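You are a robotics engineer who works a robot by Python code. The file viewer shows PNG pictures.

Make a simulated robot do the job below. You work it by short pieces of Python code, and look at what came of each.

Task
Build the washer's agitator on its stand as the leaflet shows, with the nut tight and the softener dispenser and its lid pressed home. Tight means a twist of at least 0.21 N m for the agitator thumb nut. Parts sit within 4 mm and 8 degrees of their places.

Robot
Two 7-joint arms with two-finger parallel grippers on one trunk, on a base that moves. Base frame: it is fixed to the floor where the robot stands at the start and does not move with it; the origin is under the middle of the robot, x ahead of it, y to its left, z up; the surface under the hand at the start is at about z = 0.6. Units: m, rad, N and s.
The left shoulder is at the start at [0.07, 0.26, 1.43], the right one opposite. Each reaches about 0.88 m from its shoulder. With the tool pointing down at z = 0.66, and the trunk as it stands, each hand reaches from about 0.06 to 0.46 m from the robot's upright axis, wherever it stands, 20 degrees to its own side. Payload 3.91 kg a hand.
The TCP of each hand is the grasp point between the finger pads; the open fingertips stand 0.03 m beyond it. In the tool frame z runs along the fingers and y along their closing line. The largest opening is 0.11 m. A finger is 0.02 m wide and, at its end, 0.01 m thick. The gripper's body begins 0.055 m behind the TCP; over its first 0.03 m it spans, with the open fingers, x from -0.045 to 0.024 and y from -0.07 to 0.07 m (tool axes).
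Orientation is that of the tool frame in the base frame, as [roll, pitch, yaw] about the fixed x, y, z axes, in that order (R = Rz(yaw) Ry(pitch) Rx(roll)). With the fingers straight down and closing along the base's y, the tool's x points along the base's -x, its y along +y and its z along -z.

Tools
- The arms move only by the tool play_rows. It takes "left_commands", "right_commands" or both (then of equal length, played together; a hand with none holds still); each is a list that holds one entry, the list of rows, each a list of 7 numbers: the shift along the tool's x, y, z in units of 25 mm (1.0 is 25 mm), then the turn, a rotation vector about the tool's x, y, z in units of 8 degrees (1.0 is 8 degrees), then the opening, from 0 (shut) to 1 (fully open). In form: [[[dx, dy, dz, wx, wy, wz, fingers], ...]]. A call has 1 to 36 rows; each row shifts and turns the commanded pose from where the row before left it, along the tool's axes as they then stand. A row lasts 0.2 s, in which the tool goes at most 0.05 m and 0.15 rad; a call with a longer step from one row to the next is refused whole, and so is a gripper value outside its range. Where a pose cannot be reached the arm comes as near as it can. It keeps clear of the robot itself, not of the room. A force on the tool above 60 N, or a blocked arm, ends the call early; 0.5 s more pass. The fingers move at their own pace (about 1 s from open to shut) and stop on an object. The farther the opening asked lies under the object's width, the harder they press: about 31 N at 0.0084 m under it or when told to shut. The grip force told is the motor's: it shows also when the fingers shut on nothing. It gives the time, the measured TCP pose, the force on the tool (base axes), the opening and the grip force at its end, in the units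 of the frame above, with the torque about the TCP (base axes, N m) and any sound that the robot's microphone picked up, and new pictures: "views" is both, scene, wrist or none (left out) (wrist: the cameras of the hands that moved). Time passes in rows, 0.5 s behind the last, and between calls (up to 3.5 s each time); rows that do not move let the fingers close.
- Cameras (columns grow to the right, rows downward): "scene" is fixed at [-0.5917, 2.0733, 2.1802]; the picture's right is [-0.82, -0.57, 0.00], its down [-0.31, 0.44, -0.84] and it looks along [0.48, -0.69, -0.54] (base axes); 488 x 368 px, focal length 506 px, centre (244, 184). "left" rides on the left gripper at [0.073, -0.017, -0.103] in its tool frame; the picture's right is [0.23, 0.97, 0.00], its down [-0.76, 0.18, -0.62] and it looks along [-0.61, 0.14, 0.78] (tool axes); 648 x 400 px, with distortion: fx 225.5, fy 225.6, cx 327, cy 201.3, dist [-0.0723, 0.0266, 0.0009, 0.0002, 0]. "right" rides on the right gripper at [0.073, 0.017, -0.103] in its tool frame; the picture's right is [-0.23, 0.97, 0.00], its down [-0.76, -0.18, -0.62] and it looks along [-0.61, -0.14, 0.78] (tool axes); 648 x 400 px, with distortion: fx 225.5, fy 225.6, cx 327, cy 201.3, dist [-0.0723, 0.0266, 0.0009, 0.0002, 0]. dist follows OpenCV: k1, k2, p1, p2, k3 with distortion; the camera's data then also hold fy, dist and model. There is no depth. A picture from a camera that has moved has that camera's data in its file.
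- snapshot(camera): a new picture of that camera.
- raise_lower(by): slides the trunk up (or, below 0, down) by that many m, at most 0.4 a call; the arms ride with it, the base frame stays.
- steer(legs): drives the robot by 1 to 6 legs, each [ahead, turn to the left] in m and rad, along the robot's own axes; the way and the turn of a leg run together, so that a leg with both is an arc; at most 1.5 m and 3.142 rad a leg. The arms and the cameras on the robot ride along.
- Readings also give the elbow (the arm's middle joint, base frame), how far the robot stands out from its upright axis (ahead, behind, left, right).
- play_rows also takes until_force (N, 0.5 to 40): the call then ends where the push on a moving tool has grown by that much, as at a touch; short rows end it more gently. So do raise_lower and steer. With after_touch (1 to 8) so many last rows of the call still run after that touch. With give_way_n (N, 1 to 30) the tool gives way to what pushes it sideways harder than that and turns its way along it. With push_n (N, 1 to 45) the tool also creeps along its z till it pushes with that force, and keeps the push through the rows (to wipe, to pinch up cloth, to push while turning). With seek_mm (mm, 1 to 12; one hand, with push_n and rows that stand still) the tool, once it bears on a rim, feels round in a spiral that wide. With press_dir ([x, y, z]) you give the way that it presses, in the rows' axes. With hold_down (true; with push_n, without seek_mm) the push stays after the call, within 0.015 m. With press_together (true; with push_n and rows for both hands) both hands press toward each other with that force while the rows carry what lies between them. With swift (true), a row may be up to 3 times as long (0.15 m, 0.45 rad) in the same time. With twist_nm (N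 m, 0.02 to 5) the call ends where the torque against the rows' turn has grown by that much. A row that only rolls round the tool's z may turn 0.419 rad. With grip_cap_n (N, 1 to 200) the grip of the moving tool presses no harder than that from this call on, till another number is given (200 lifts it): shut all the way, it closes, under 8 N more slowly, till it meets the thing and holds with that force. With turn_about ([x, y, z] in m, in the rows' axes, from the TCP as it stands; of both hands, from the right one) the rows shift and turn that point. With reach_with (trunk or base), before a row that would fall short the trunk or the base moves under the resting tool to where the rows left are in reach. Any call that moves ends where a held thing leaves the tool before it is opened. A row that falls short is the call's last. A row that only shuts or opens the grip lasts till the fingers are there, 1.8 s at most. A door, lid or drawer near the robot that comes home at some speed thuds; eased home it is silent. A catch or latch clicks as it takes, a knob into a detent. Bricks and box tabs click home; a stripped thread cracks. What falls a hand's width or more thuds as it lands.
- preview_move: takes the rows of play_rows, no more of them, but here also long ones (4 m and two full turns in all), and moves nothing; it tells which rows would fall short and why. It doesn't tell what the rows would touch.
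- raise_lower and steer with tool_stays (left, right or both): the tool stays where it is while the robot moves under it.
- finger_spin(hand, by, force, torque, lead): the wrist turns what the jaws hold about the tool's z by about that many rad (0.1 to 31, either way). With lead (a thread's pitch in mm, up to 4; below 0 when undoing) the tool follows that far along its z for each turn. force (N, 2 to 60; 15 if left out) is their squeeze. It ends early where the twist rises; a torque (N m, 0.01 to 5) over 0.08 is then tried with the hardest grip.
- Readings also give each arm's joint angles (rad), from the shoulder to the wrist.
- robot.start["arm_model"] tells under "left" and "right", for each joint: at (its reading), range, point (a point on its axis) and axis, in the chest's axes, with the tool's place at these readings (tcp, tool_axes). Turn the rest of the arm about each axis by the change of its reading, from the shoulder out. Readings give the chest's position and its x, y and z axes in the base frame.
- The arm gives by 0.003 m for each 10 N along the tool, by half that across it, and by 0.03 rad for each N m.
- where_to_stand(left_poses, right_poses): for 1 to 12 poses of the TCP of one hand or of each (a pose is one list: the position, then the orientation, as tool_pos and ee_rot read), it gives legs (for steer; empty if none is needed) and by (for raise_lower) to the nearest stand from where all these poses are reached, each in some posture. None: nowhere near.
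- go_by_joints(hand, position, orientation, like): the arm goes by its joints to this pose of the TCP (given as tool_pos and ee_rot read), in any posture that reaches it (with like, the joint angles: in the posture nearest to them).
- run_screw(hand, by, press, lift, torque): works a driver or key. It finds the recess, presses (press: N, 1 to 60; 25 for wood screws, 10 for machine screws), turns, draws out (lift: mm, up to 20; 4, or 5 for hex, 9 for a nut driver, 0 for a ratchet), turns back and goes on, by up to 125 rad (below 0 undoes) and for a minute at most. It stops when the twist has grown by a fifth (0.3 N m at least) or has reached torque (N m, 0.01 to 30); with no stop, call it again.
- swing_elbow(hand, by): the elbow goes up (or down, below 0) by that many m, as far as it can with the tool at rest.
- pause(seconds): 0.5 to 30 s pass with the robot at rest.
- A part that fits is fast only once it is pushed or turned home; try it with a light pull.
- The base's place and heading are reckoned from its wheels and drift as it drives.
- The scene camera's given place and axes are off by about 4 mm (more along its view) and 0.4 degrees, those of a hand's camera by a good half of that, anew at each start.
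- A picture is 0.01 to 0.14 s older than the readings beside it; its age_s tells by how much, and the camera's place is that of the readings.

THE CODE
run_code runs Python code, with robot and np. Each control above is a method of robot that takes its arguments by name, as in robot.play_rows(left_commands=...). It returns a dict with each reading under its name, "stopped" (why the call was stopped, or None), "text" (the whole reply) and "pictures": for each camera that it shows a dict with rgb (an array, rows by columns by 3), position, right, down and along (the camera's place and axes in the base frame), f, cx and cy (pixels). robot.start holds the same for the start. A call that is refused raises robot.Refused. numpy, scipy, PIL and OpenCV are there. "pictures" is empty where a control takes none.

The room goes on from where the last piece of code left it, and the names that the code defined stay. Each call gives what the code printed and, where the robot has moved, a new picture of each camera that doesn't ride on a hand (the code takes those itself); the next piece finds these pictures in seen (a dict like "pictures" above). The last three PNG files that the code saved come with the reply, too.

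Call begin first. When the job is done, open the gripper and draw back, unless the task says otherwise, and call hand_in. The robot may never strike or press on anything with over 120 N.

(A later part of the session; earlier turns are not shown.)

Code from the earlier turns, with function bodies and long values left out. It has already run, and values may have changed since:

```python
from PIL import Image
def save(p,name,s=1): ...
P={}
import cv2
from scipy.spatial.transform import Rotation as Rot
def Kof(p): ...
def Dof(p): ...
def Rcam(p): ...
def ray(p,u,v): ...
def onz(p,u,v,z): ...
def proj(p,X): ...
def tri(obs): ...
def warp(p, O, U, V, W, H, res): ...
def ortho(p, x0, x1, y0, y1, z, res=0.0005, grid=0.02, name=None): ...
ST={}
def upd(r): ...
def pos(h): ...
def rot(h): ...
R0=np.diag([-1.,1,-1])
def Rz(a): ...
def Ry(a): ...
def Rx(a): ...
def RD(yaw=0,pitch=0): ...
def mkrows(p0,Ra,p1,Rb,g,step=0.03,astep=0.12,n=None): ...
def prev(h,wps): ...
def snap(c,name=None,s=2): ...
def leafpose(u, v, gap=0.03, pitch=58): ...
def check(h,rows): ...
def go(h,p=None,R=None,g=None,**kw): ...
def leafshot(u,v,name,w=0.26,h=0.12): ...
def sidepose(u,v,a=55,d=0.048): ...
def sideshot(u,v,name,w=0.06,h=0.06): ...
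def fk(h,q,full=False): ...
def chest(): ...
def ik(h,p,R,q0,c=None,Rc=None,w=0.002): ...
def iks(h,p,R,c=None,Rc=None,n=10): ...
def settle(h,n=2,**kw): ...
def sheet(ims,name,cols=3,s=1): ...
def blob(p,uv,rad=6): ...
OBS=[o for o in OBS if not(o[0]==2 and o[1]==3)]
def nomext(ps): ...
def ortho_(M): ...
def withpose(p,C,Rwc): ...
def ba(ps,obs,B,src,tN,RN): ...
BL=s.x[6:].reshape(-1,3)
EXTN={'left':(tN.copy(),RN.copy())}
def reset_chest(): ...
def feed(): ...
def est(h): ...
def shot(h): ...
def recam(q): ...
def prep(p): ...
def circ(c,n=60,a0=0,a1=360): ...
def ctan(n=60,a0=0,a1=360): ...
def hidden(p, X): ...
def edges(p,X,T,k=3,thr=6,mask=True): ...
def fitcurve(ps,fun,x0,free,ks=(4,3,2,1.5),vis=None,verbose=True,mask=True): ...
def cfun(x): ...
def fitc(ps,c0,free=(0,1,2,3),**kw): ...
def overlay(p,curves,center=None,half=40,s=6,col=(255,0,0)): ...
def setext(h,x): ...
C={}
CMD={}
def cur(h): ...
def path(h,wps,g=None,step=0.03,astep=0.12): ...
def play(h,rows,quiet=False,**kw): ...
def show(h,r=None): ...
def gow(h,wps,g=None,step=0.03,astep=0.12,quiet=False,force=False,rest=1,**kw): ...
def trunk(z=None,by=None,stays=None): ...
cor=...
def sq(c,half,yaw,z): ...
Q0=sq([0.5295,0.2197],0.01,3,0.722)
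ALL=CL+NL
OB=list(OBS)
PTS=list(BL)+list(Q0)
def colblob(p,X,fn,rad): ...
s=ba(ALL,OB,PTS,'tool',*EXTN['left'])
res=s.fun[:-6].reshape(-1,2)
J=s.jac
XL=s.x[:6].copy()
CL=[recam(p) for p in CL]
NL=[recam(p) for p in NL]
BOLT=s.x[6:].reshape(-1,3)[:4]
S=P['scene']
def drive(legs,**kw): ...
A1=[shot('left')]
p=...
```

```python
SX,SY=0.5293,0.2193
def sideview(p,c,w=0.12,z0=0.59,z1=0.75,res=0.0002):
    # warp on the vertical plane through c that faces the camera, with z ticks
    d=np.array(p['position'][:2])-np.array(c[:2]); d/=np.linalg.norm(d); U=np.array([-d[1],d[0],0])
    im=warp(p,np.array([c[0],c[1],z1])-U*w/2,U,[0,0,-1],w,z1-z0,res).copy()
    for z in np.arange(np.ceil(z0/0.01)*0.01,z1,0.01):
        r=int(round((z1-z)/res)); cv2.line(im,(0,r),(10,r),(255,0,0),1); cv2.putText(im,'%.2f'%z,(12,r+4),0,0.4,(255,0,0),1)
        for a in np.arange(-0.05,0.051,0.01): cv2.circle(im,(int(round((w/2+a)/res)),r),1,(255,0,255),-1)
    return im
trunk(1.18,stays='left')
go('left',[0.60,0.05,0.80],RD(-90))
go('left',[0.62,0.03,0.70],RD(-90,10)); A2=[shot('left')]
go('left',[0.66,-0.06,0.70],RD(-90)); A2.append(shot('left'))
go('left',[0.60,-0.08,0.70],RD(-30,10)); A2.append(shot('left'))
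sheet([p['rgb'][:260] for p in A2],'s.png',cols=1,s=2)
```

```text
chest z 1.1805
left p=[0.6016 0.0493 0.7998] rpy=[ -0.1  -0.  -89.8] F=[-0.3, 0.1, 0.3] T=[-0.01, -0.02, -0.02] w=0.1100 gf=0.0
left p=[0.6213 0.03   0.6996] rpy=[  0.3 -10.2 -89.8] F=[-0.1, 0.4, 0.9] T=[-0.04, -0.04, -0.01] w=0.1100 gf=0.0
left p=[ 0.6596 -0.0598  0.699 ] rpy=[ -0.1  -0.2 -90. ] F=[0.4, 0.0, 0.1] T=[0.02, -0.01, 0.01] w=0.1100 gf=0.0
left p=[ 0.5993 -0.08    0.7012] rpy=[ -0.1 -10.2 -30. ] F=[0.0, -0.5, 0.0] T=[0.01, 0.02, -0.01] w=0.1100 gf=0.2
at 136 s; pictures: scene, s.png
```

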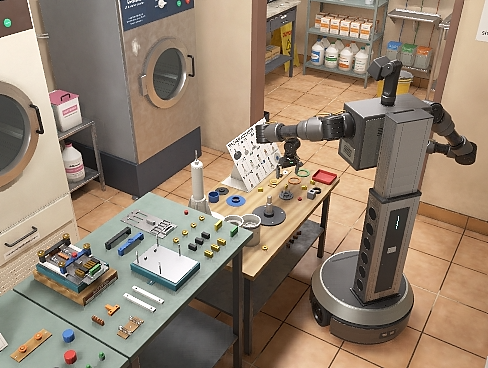

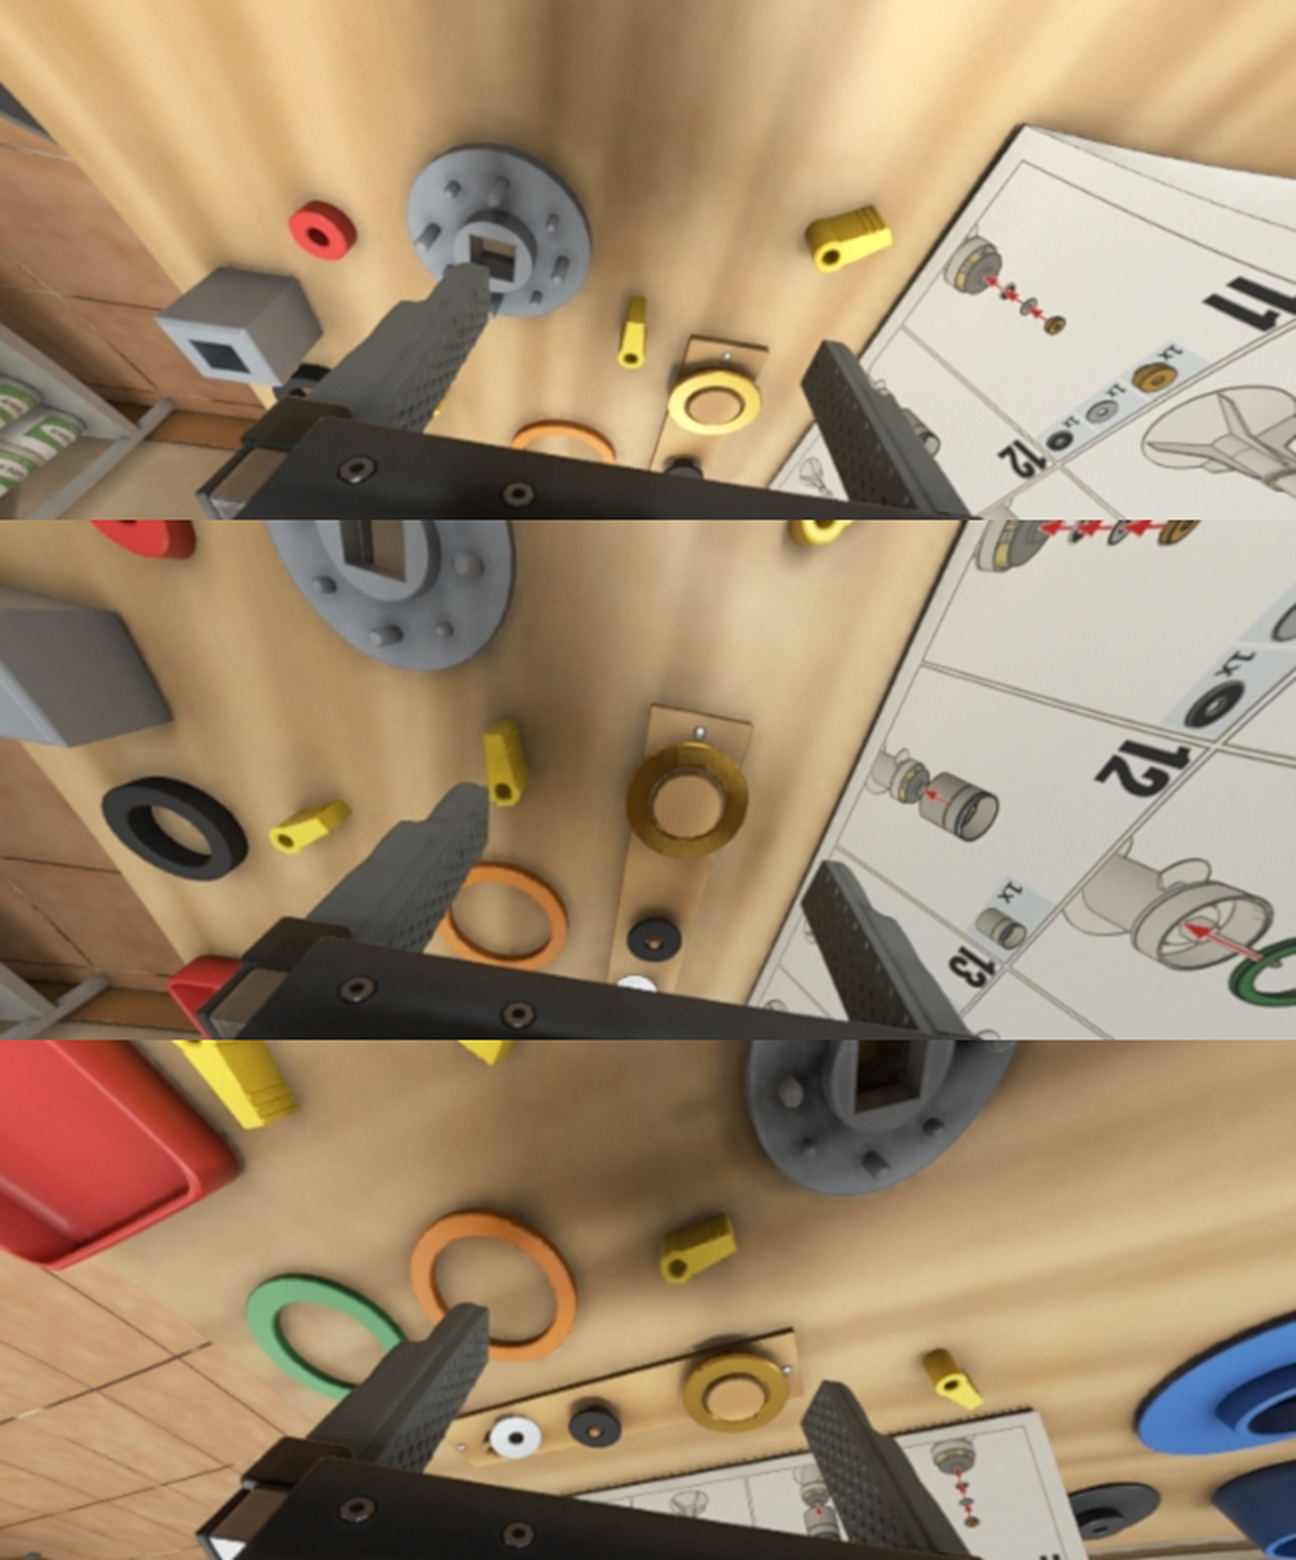

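```python
print(tri([(A2[0],715/2,403/2),(A2[1],687/2,(802-520)/2),(A2[2],736/2,(1394-1040)/2)]))
c0=tri([(A2[0],715/2,403/2),(A2[1],687/2,(802-520)/2),(A2[2],736/2,(1394-1040)/2)])[0]
C['brass']=fitc(A2,list(c0)+[0.026],ks=(2,1.5,1))
C['brassin']=fitc(A2,list(C['brass'][:3])+[0.0155],ks=(1.5,1,1))
C['boss']=fitc(NL+A1,[SX,SY,0.63,0.025],free=(2,3),ks=(3,2,1))
C['sh']=fitc(NL+A1,[SX,SY,0.688,0.015],free=(2,3),ks=(3,2,1))
ims=[overlay(p,[circ(C['brass']),circ(C['brassin'])],half=40,s=6) for p in A2]
ims+=[overlay(p,[circ(C['boss']),circ(C['sh'])],half=48,s=5) for p in [NL[3],A1[1],CL[9]]]
sheet(ims,'s.png')
sheet([sideview(CL[9],[SX,SY]),sideview(P['sv2'],[SX,SY])],'s2.png')
```

```text
(array([ 0.6739, -0.0636,  0.6164]), [0.0007, 0.0003, 0.0004])
fit [ 0.6733 -0.0641  0.6186  0.0265] n 176 med 0.26 inl 0.78
fit [ 0.6725 -0.0632  0.6188  0.0163] n 140 med 0.27 inl 0.71
fit [0.5293 0.2193 0.6289 0.0273] n 266 med 0.49 inl 0.53
fit [0.5293 0.2193 0.6841 0.0147] n 261 med 0.53 inl 0.46
at 136 s; pictures: s.png, s2.png
```

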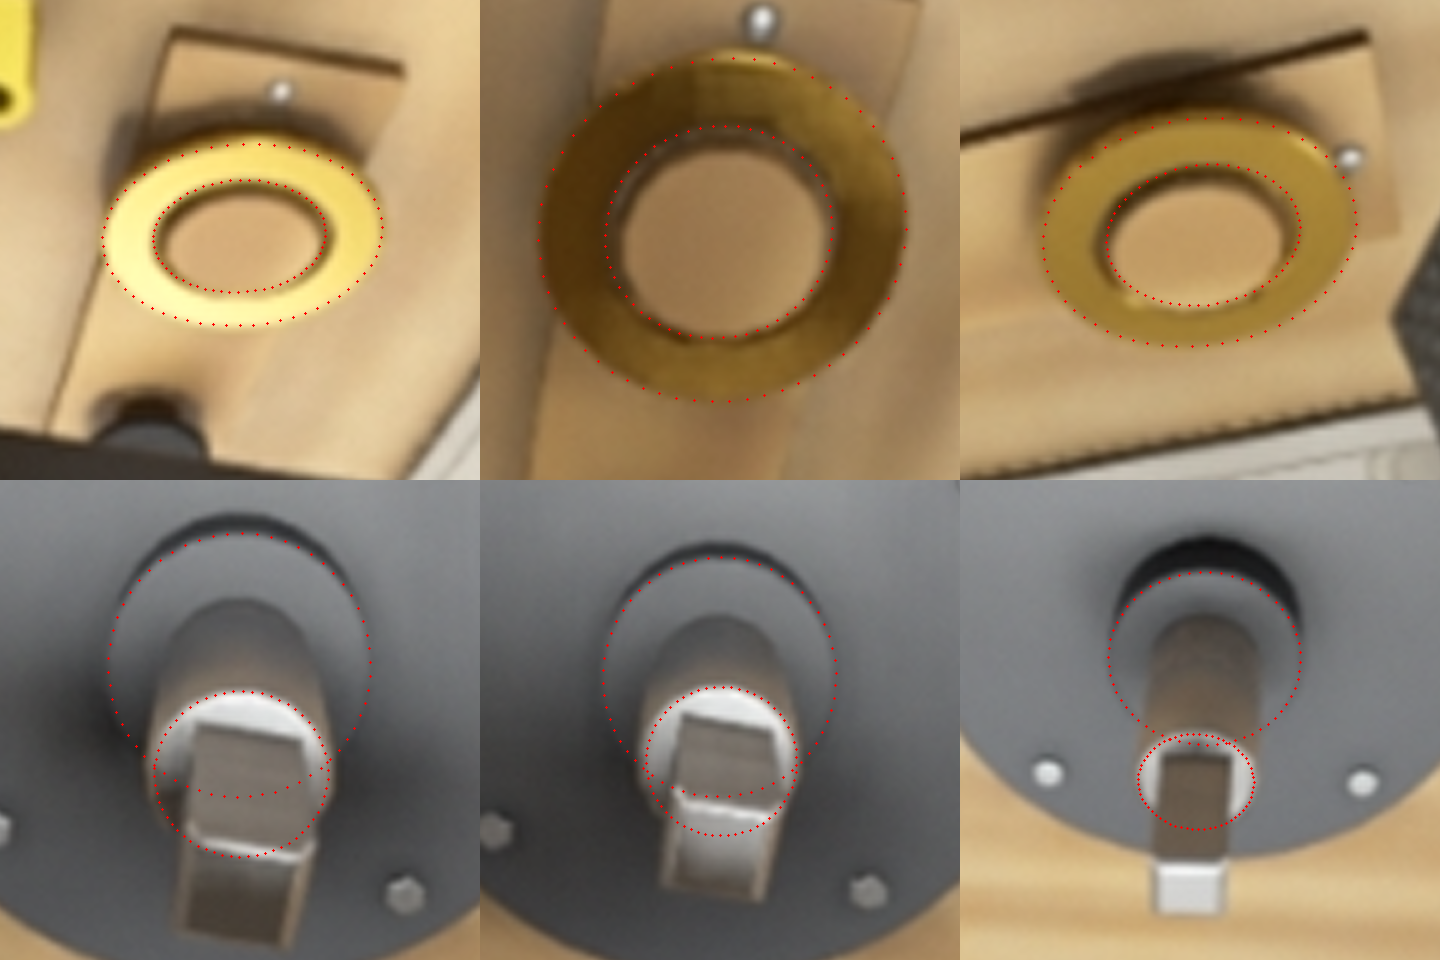

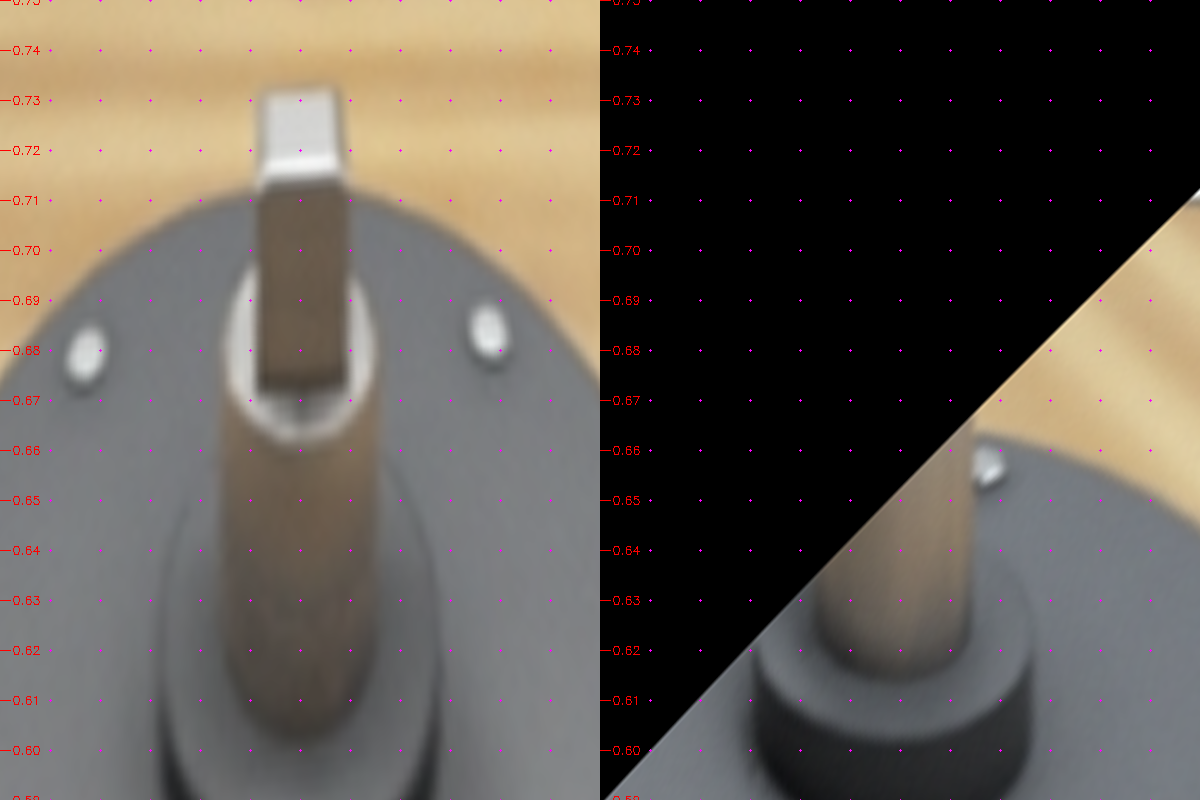

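```python
go('left',[0.60,-0.07,0.68],RD(-90),g=0.0)
go('left',[0.60,-0.07,0.642],RD(-90),rest=2)
p=shot('left'); P['closed']=p
r=go('left',[0.60,-0.07,0.622],None,step=0.001,until_force=2.5,rest=0)
r=upd(robot.pause(seconds=0.5)); show('left')
go('left',[0.60,-0.07,0.68],None)
tips=np.array([p['tp']+p['tR']@[x,y,z] for x in(-0.01,0,0.01) for y in(-0.01,0,0.01) for z in(0.03,)]+[p['tp']+p['tR']@[0.01,0,z] for z in np.arange(-0.04,0.03,0.005)])
Image.fromarray(overlay(p,[tips],half=60,s=6)).save('s.png')
```

```text
left p=[ 0.6009 -0.0699  0.6817] rpy=[ -0.2   0.1 -90. ] F=[0.3, 0.8, 0.9] T=[-0.01, 0.05, 0.02] w=0.0002 gf=24.3
left p=[ 0.6001 -0.0693  0.6515] rpy=[ -0.1   0.1 -90. ] F=[-2.8, 5.3, 25.0] T=[0.02, 0.16, 0.01] w=0.0002 gf=23.5
left p=[ 0.6005 -0.0699  0.652 ] rpy=[ -0.1   0.  -90. ] F=[1.1, 0.6, 3.2] T=[-0.05, -0.06, 0.02] w=0.0002 gf=24.4 STOP:stopped in row 2 (left hand): the force on the tool changed by as much as was asked; the commanded pose now lies on the row's line, as far along as the tool got | stopped in row 2 (left hand): the force on the tool changed by as much as was asked; the commanded pose now lies on the row's line, as far along as the tool got
left p=[ 0.6003 -0.0699  0.652 ] rpy=[  0.1  -0.  -90. ] F=[1.3, 0.2, 6.2] T=[-0.03, 0.01, 0.03] w=0.0002 gf=24.5
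left p=[ 0.5986 -0.0699  0.6783] rpy=[ -0.1   0.1 -90. ] F=[-0.1, -0.7, 0.6] T=[-0.01, 0.01, 0.0] w=0.0002 gf=23.9
at 142 s; pictures: scene, s.png
```

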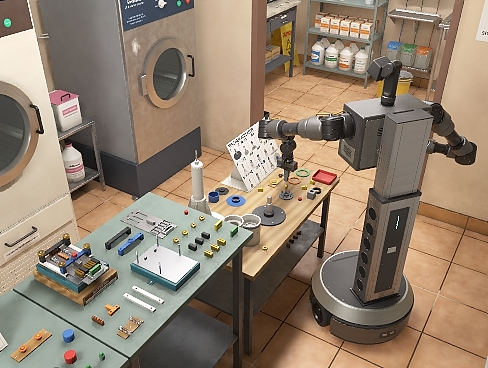

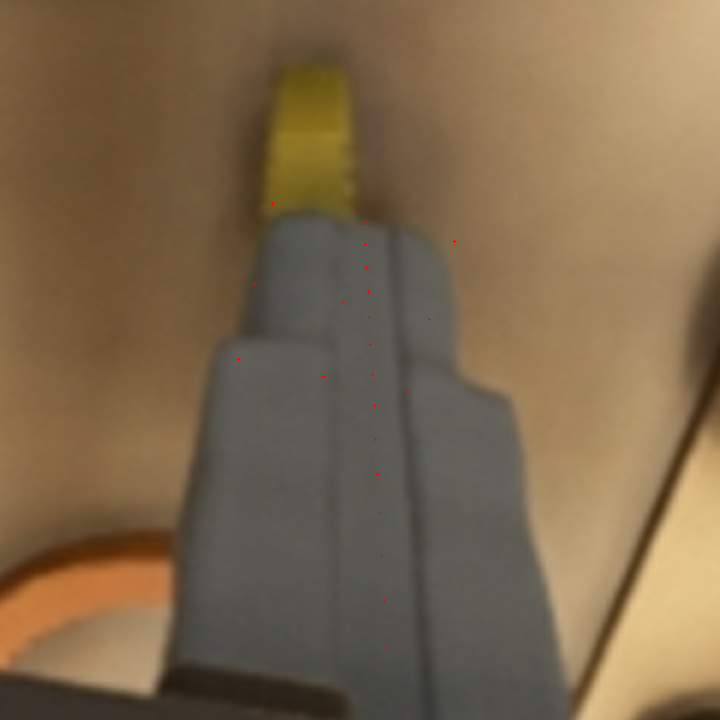

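```python
print('sv2',onz(P['sv2'],843/2,412/2,0.62),onz(P['sv2'],669/2,273/2,0.62),onz(P['sv2'],559/2,281/2,0.62))
print('A2',onz(A2[0],631/2,358/2,0.62),onz(A2[1],502/2,(791-520)/2,0.62),onz(A2[2],677/2,(1268-1040)/2,0.62),onz(A2[0],831/2,256/2,0.62))
go('left',[0.60,-0.04,0.72],None,g=1.0); settle('left',4)
p=shot('left'); save(p,'a.png',2)
ortho(p,0.52,0.74,-0.16,0.06,0.62,res=0.00025,name='o.png',grid=0.02)
```

```text
sv2 [ 0.6392 -0.0072  0.62  ] [ 0.4915 -0.1215  0.62  ] [ 0.48   -0.1934  0.62  ]
A2 [ 0.6206 -0.0383  0.62  ] [ 0.5954 -0.0742  0.62  ] [ 0.5966 -0.0744  0.62  ] [0.6895 0.0397 0.62  ]
left p=[ 0.6007 -0.0401  0.7187] rpy=[  0.2  -0.1 -90. ] F=[-1.2, -0.8, 0.8] T=[0.0, 0.02, -0.01] w=0.1050 gf=1.8
at 144 s; pictures: scene, a.png, o.png
```

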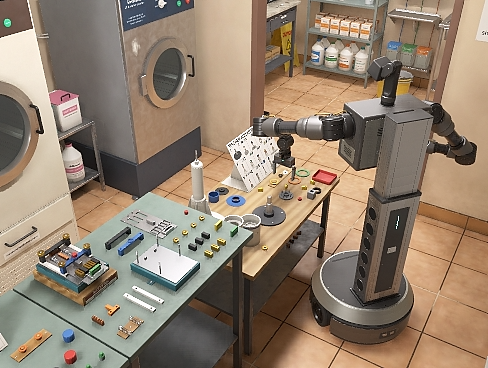

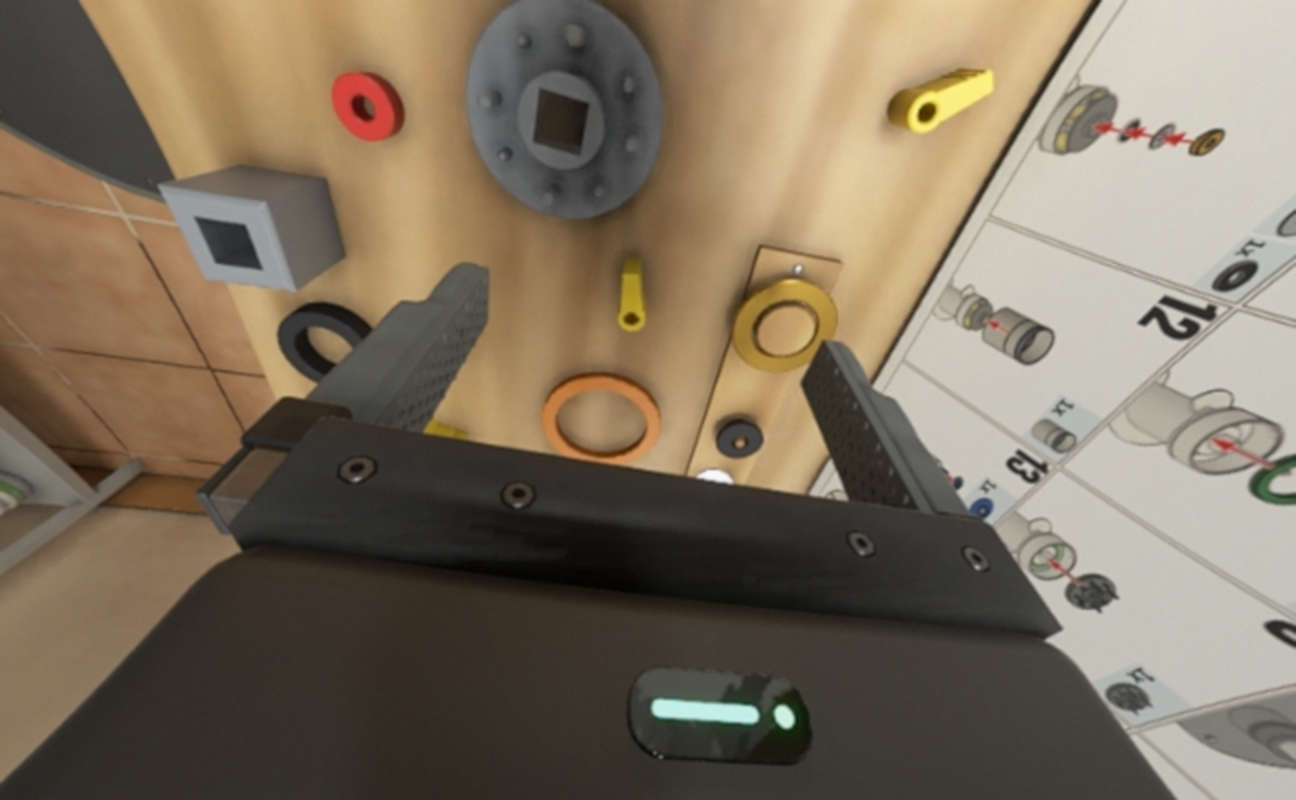

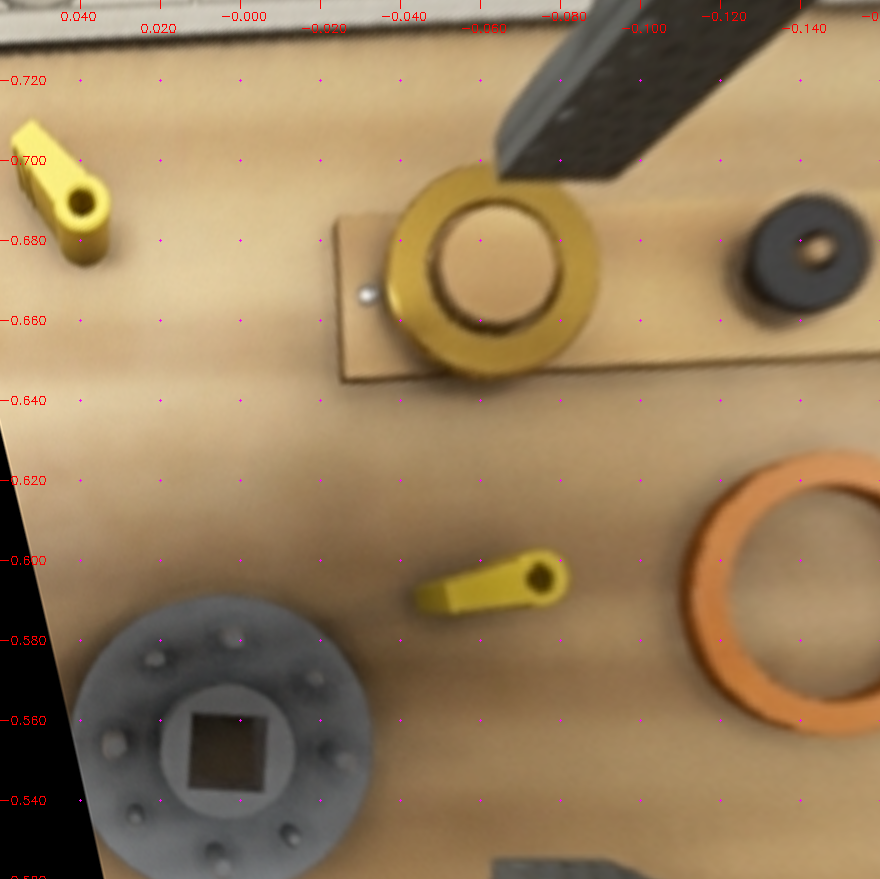

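```python
go('left',[0.635,0.0,0.70],RD(-90),g=0.0,rest=3)
p=shot('left'); im=ortho(p,0.58,0.70,-0.06,0.06,0.60,res=0.0003,name='o.png',grid=0.02)
r=go('left',[0.635,0.0,0.640],None,step=0.005,until_force=3,rest=0)
if not r['stopped']:
    r=go('left',[0.635,0.0,0.622],None,step=0.001,until_force=2.5,rest=0)
r=upd(robot.pause(seconds=0.5)); show('left')
go('left',[0.635,0.0,0.70],None)
```

```text
left p=[ 0.6359 -0.0004  0.6984] rpy=[ -0.1   0.  -90. ] F=[-0.2, 0.8, 0.0] T=[-0.01, 0.02, -0.02] w=0.0000 gf=24.7
left p=[ 0.6341 -0.0001  0.6413] rpy=[ -0.1   0.1 -90.1] F=[-1.0, 0.2, 1.2] T=[0.03, -0.01, 0.0] w=0.0000 gf=23.7
left p=[0.6339 0.0006 0.6303] rpy=[ -0.1   0.2 -90.1] F=[0.4, -0.2, 0.1] T=[-0.04, -0.03, -0.02] w=0.0000 gf=24.1 STOP:stopped in row 13 (left hand): the force on the tool changed by as much as was asked; the commanded pose now lies on the row's line, as far along as the tool got | stopped in row 13 (left hand): the force on the tool changed by as much as was asked; the commanded pose now lies on the row's line, as far along as the tool got
left p=[0.634  0.0006 0.6302] rpy=[ -0.1   0.2 -90.1] F=[0.3, -0.2, 0.0] T=[0.0, -0.04, 0.04] w=0.0000 gf=24.5
left p=[ 0.6363 -0.0012  0.7001] rpy=[  0.1   0.  -90. ] F=[-0.4, -0.1, -0.2] T=[0.01, -0.01, 0.0] w=0.0000 gf=23.7
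at 152 s; pictures: scene, o.png
```

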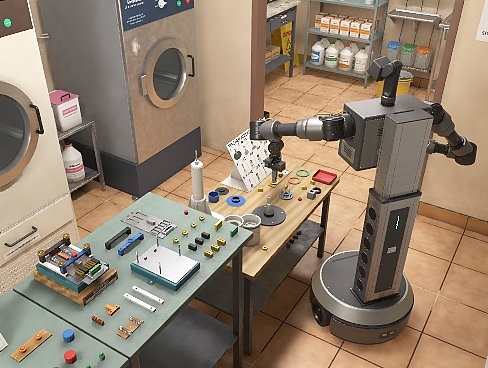

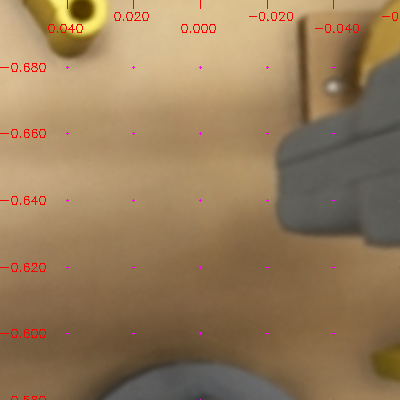

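```python
def W(w): return float(np.clip(w/0.11,0,1))
def fine(h,p,R=None,tol=0.0004,n=3,quiet=False,**kw):
    p=np.array(p,float); R=cur(h)[1] if R is None else R
    go(h,p,R,quiet=True,rest=2,**kw)
    for i in range(n):
        pe,Re=est(h); e=p-pe; er=Rot.from_matrix(R@Re.T).as_rotvec()
        if np.abs(e).max()<tol and np.abs(er).max()<0.005: break
        pc,Rc=cur(h); go(h,pc+0.8*e,Rot.from_rotvec(0.7*er).as_matrix()@Rc,quiet=True,rest=1,force=True)
    if not quiet: show(h)
def grip(h,w,cap=None,n=1):
    kw={} if cap is None else {'grip_cap_n':cap}
    return play(h,[[0,0,0,0,0,0,W(w)]]*n,**kw)
grip('left',0.075,cap=15)
fine('left',[0.673,-0.0637,0.665],RD(-90))
p=shot('left'); c=fitc([p],C['brass'],free=(0,1,3),ks=(3,2,1)); ci=fitc([p],list(c[:3])+[0.0168],free=(0,1,3),ks=(1.5,1))
Image.fromarray(overlay(p,[circ(c),circ(ci)],half=75,s=5)).save('s.png')
```

```text
left p=[ 0.6356 -0.0015  0.6997] rpy=[ -0.1   0.  -90.1] F=[-0.4, 0.0, 0.7] T=[0.0, -0.03, 0.0] w=0.0746 gf=0.0
left p=[ 0.6725 -0.0642  0.6649] rpy=[ -0.    0.  -90.1] F=[-0.3, -0.8, 0.4] T=[0.0, 0.03, -0.03] w=0.0746 gf=0.1
fit [ 0.6742 -0.0647  0.6186  0.0262] n 56 med 0.14 inl 0.73
fit [ 0.6737 -0.0636  0.6186  0.0164] n 47 med 0.15 inl 0.91
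at 156 s; pictures: scene, s.png
```

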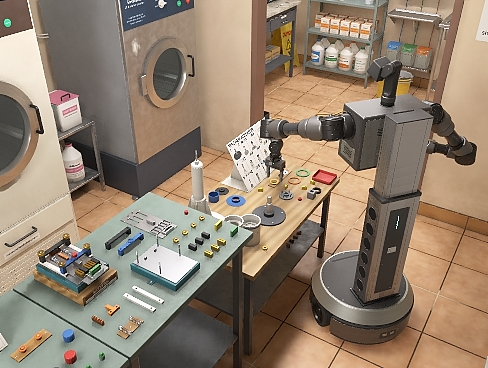

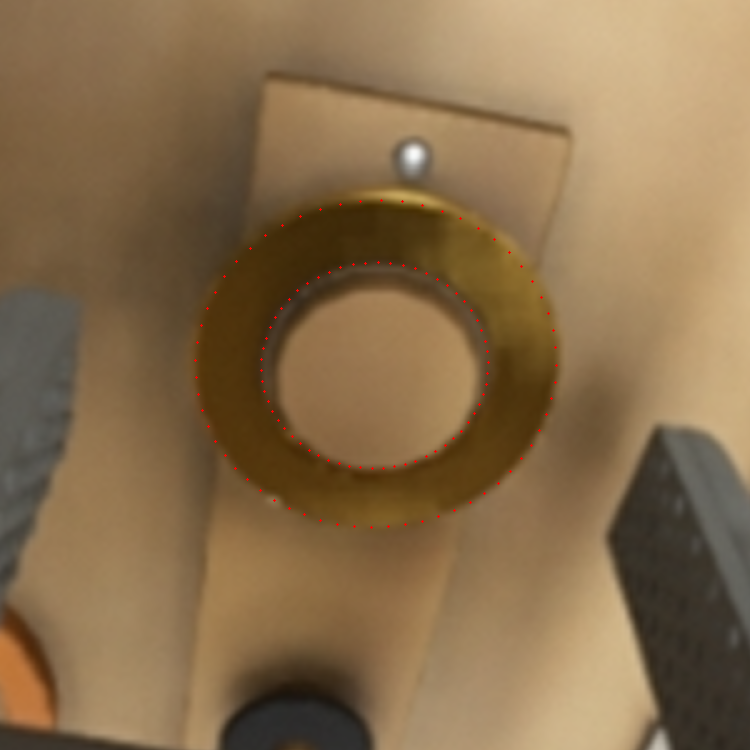

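```python
fine('left',[0.6738,-0.0642,0.641],RD(-90),step=0.01)
grip('left',0.0,cap=15)
p1=shot('left')
go('left',cur('left')[0]+[0,0,0.03],None,step=0.005)
go('left',[0.62,0.08,0.80],None)
p=shot('left')
def toolview(p):
    # picture posed in a frame with the tool at the origin pointing down (yaw 0): x=-xt,y=yt,z=-zt
    q=dict(p); q['tp']=np.zeros(3); q['tR']=R0.copy(); return recam(q)
pt=toolview(p)
c=fitc([pt],[0,0,-0.0225,0.0262],free=(0,1,2),ks=(3,2,1),mask=False); ci=fitc([pt],list(c[:3])+[0.0166],free=(0,1,3),ks=(1.5,1),mask=False)
sheet([overlay(toolview(p1),[circ(c),circ(ci)],half=75,s=5),overlay(pt,[circ(c),circ(ci)],half=75,s=5)],'s.png')
```

```text
left p=[ 0.6746 -0.0643  0.6409] rpy=[  0.2  -0.2 -90.1] F=[0.0, 0.6, 0.4] T=[0.01, -0.02, 0.02] w=0.0746 gf=0.0
left p=[ 0.6744 -0.0648  0.64  ] rpy=[  0.2  -0.2 -90.1] F=[-1.0, 0.4, 0.0] T=[0.0, 0.0, -0.01] w=0.0531 gf=14.9
left p=[ 0.6745 -0.0639  0.6704] rpy=[  0.2  -0.2 -90.1] F=[-0.2, 0.2, -0.8] T=[0.0, 0.04, 0.02] w=0.0531 gf=15.0
left p=[0.6196 0.0793 0.7996] rpy=[  0.2  -0.2 -90.1] F=[0.7, -0.9, 0.0] T=[0.01, 0.01, 0.0] w=0.0531 gf=15.0
fit [-0.0021 -0.0009 -0.02    0.0262] n 53 med 0.17 inl 0.85
fit [-0.0023 -0.0009 -0.02    0.0164] n 55 med 0.17 inl 0.89
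at 164 s; pictures: scene, s.png
```

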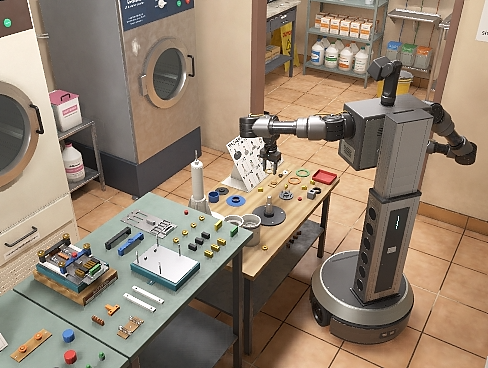

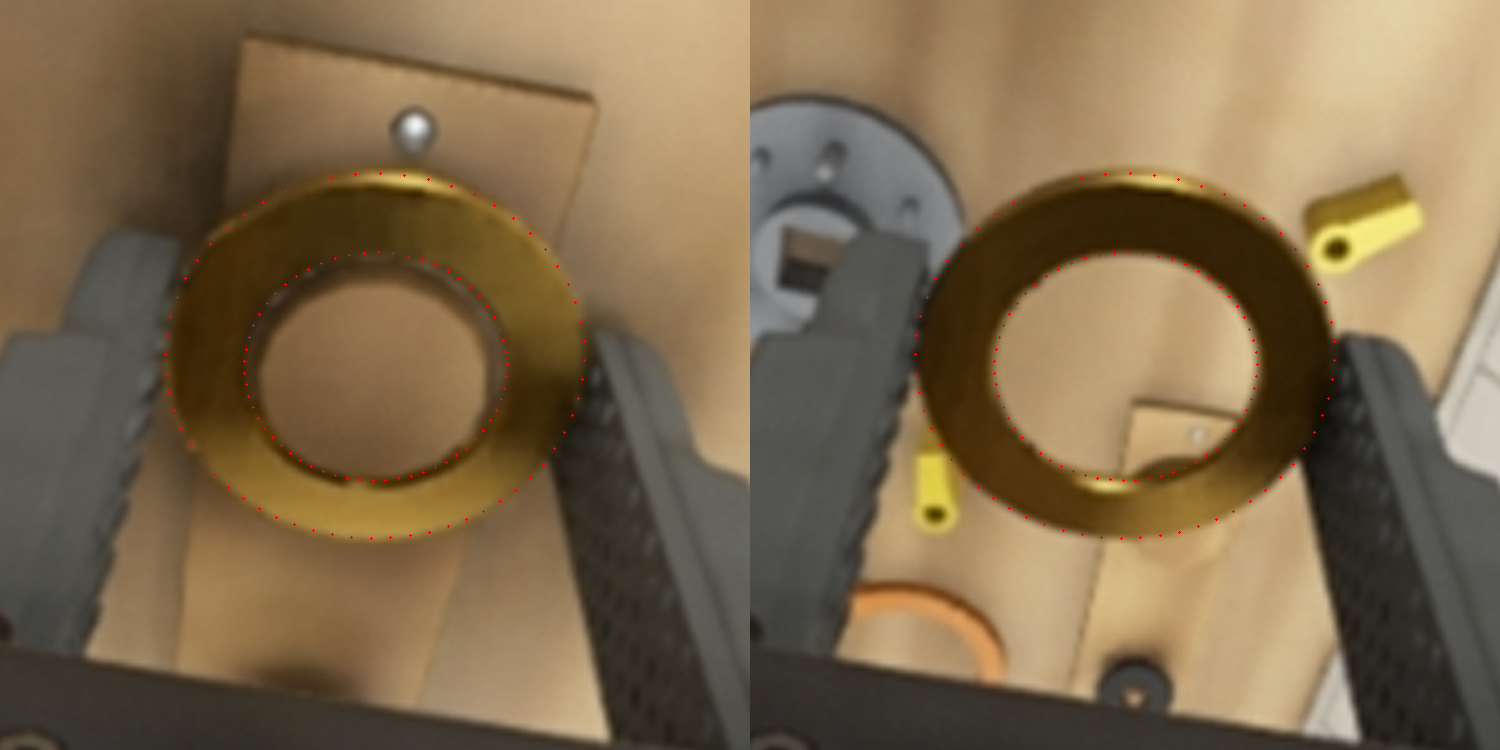

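```python
c=fitc([pt],[0,0,-0.0235,0.027],free=(0,1,2),ks=(2,1),mask=False)
trunk(1.30,stays='left')
go('left',[SX,SY,0.80],RD(-90),quiet=True)
fine('left',[SX,SY,0.765],RD(-90))
go('left',[SX,SY,0.722],None,step=0.004,until_force=3,rest=0)
fine('left',[SX,SY,0.720],RD(-90))
p=shot('left')
cs=[circ([SX,SY,0.684,0.0147]),circ([SX,SY,0.629,0.0275]),sq([SX,SY],0.009,3,0.7235)]
Image.fromarray(overlay(p,cs,half=75,s=6)).save('s.png')
```

```text
fit [ 0.0001 -0.0004 -0.0238  0.027 ] n 53 med 0.17 inl 0.85
chest z 1.2979
left p=[0.5293 0.2192 0.7652] rpy=[  0.    0.1 -90. ] F=[0.0, 1.2, 0.2] T=[0.01, -0.02, 0.0] w=0.0531 gf=15.3
left p=[0.5299 0.218  0.7237] rpy=[  0.    0.1 -90. ] F=[0.5, -0.1, -0.9] T=[-0.01, 0.0, 0.02] w=0.0531 gf=14.9
left p=[0.5294 0.2191 0.7199] rpy=[  0.    0.1 -90. ] F=[-0.6, -0.1, -0.2] T=[-0.02, 0.0, -0.01] w=0.0531 gf=15.1
at 176 s; pictures: scene, s.png
```

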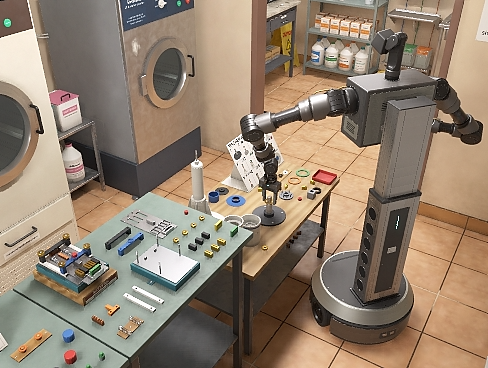

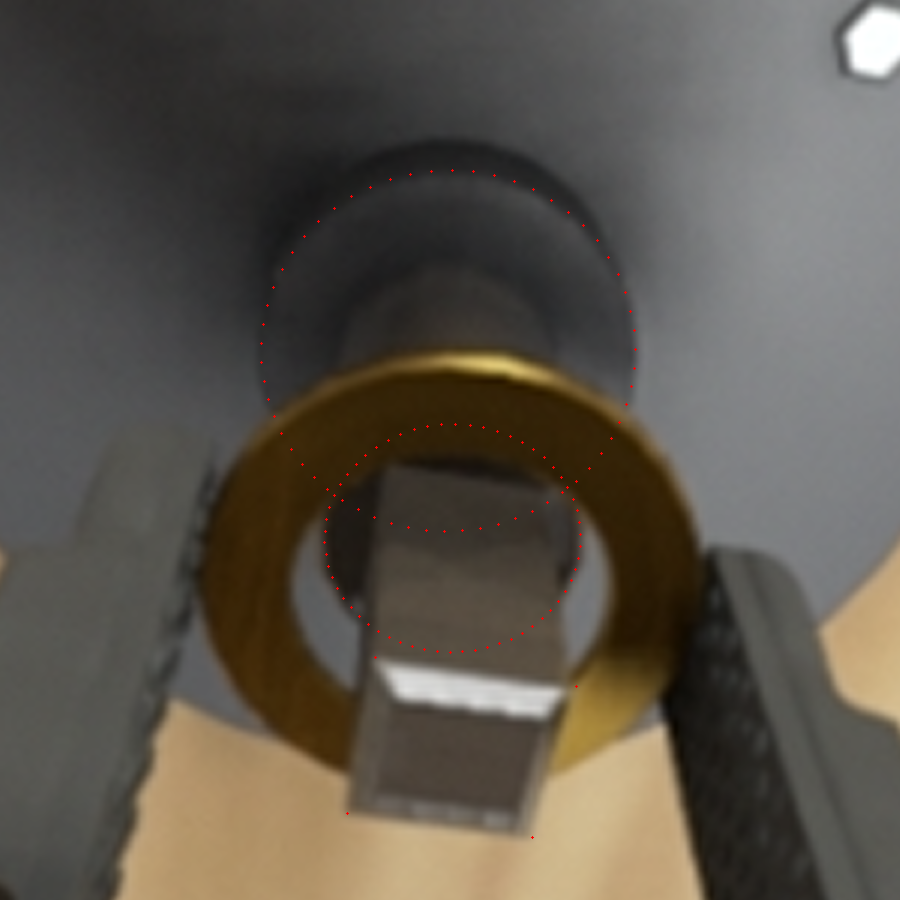

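```python
def down(h,dz,F=3,step=0.002,**kw):
    return go(h,cur(h)[0]-np.array([0,0,dz]),None,step=step,until_force=F,rest=0,force=True,**kw)
r=down('left',0.018,2.5,0.001)
if not r['stopped']: r=down('left',0.0275,3,0.002)
settle('left'); show('left')
p=shot('left'); Image.fromarray(overlay(p,cs[:1],half=90,s=5)).save('s.png')
```

```text
left p=[0.5285 0.2199 0.7044] rpy=[  0.    0.1 -90. ] F=[0.3, 0.0, 0.2] T=[-0.03, -0.03, -0.01] w=0.0531 gf=15.3 STOP:stopped in row 17 (left hand): the force on the tool changed by as much as was asked; the commanded pose now lies on the row's line, as far along as the tool got | stopped in row 17 (left hand): the force on the tool changed by as much as was asked; the commanded pose now lies on the row's line, as far along as the tool got
left p=[0.5285 0.22   0.7044] rpy=[  0.    0.1 -90. ] F=[-0.2, 1.0, -0.5] T=[0.0, 0.01, 0.01] w=0.0531 gf=15.0
at 181 s; pictures: scene, s.png
```

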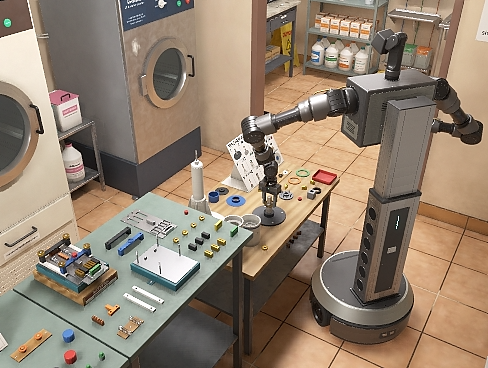

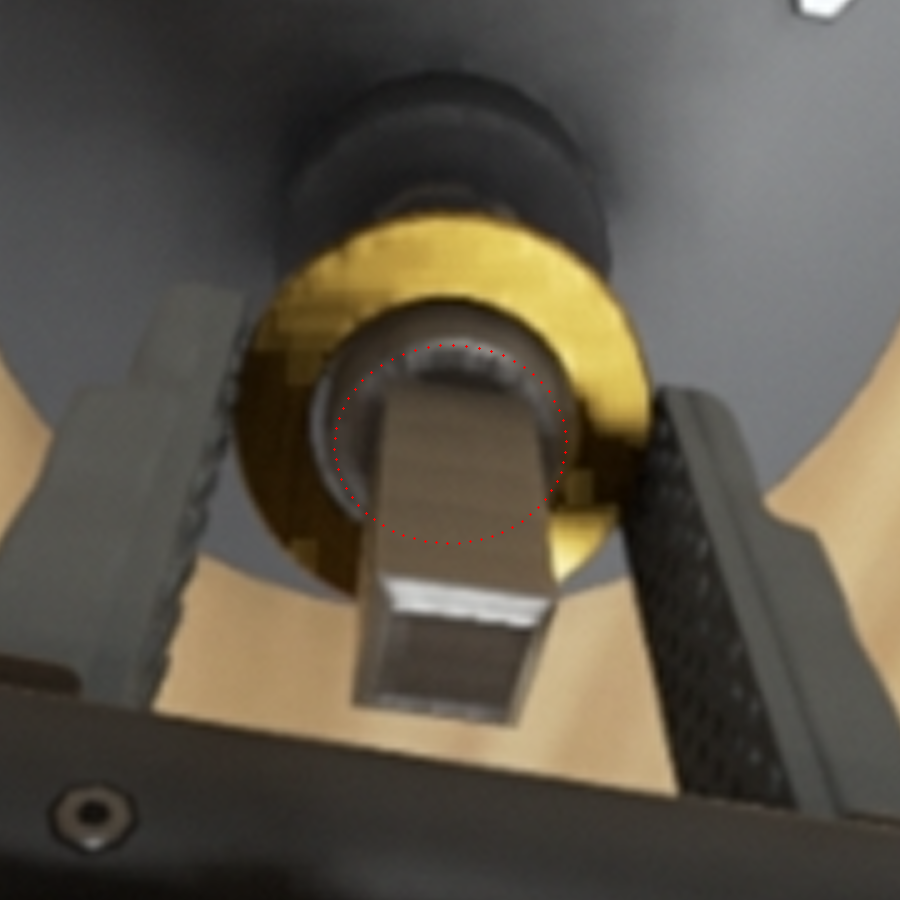

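```python
def tcirc(x,n=60):
    R=Rot.from_rotvec([x[4],x[5],0]).as_matrix(); return circ([0,0,0,x[3]],n)@R.T+x[:3], ctan(n)@R.T
def ringfun(ri):
    def f(x):
        a,b=tcirc(x); x2=x.copy(); x2[3]=ri; c,d=tcirc(x2); return np.r_[a,c],np.r_[b,d]
    return f
pt=toolview(p)
x=fitcurve([pt],ringfun(0.0169),[0,0,-0.0238,0.027,0,-0.2],(0,1,2,5),ks=(4,3,2,1),mask=False); print(np.degrees(x[4:]))
fine('left',[SX+0.0003,SY-0.0005,0.7050],RD(-90),tol=0.0003)
p2=shot('left')
sheet([overlay(pt,[ringfun(0.0169)(x)[0]],half=70,s=5),overlay(p2,cs[:1],half=70,s=5)],'s.png')
```

```text
fit [ 0.0002 -0.0003 -0.0247  0.027   0.     -0.2628] n 91 med 0.33 inl 0.69
[  0.     -15.0571]
left p=[0.53   0.2195 0.705 ] rpy=[  0.1   0.1 -90. ] F=[1.3, -0.6, -1.1] T=[0.0, 0.02, 0.01] w=0.0531 gf=14.7
at 183 s; pictures: scene, s.png
```

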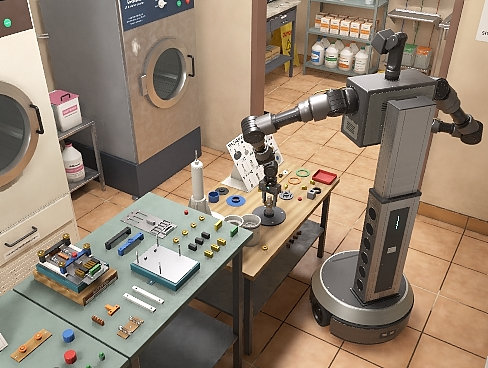

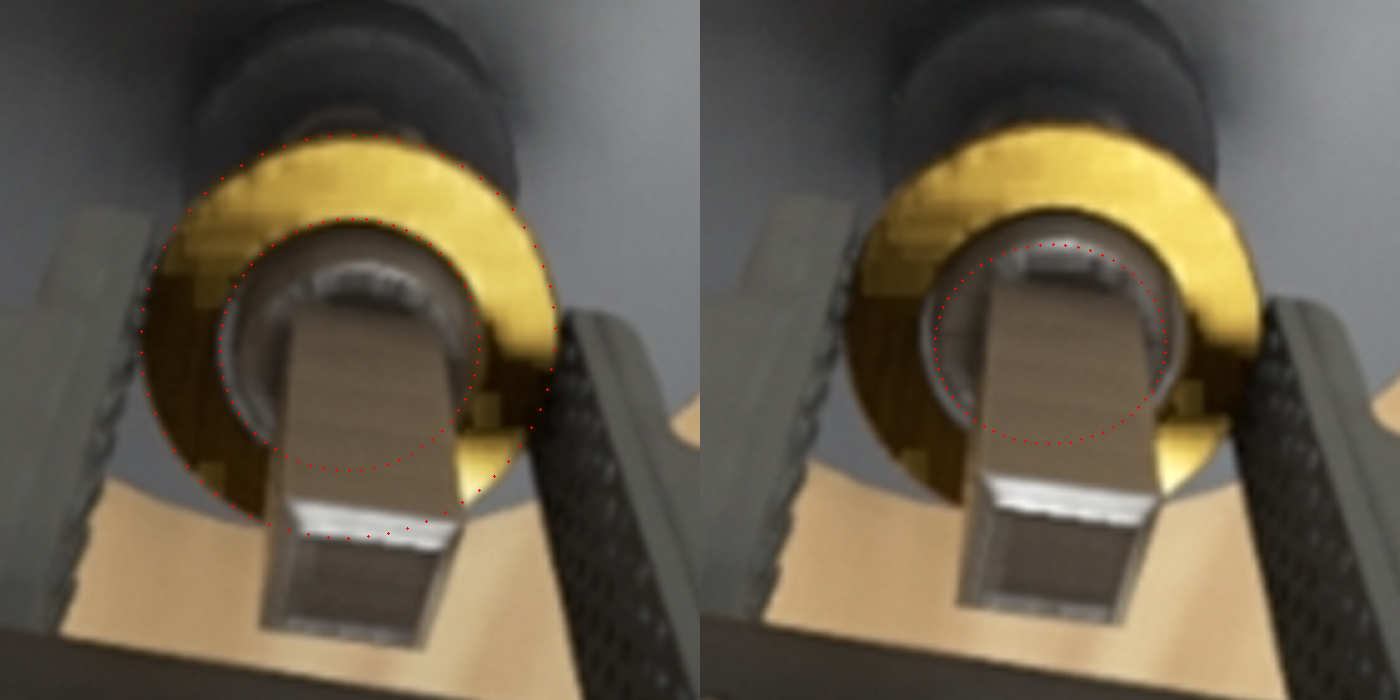

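```python
def about(R,X,off): return np.array(X,float)-R@np.array(off,float)
off=[0,0,0.0247]
go('left',cur('left')[0]+[0,0,0.006],None,step=0.003,quiet=True)
Rw=RD(-90,-15)
fine('left',about(Rw,[SX+0.0003,SY-0.0003,0.6875],off),Rw,astep=0.04,tol=0.0003)
p2=shot('left')
r=down('left',0.012,2.5,0.001)
p3=shot('left')
sheet([overlay(p2,cs[:1],half=70,s=5),overlay(p3,cs[:1],half=70,s=5)],'s.png')
```

```text
left p=[0.5296 0.213  0.7111] rpy=[ -0.3  14.8 -90. ] F=[0.0, -0.5, -1.1] T=[0.02, -0.01, -0.01] w=0.0531 gf=15.0
left p=[0.5299 0.2129 0.6983] rpy=[ -0.3  14.8 -89.9] F=[-0.2, -0.9, 0.1] T=[-0.02, -0.01, -0.01] w=0.0531 gf=14.9
at 190 s; pictures: scene, s.png
```

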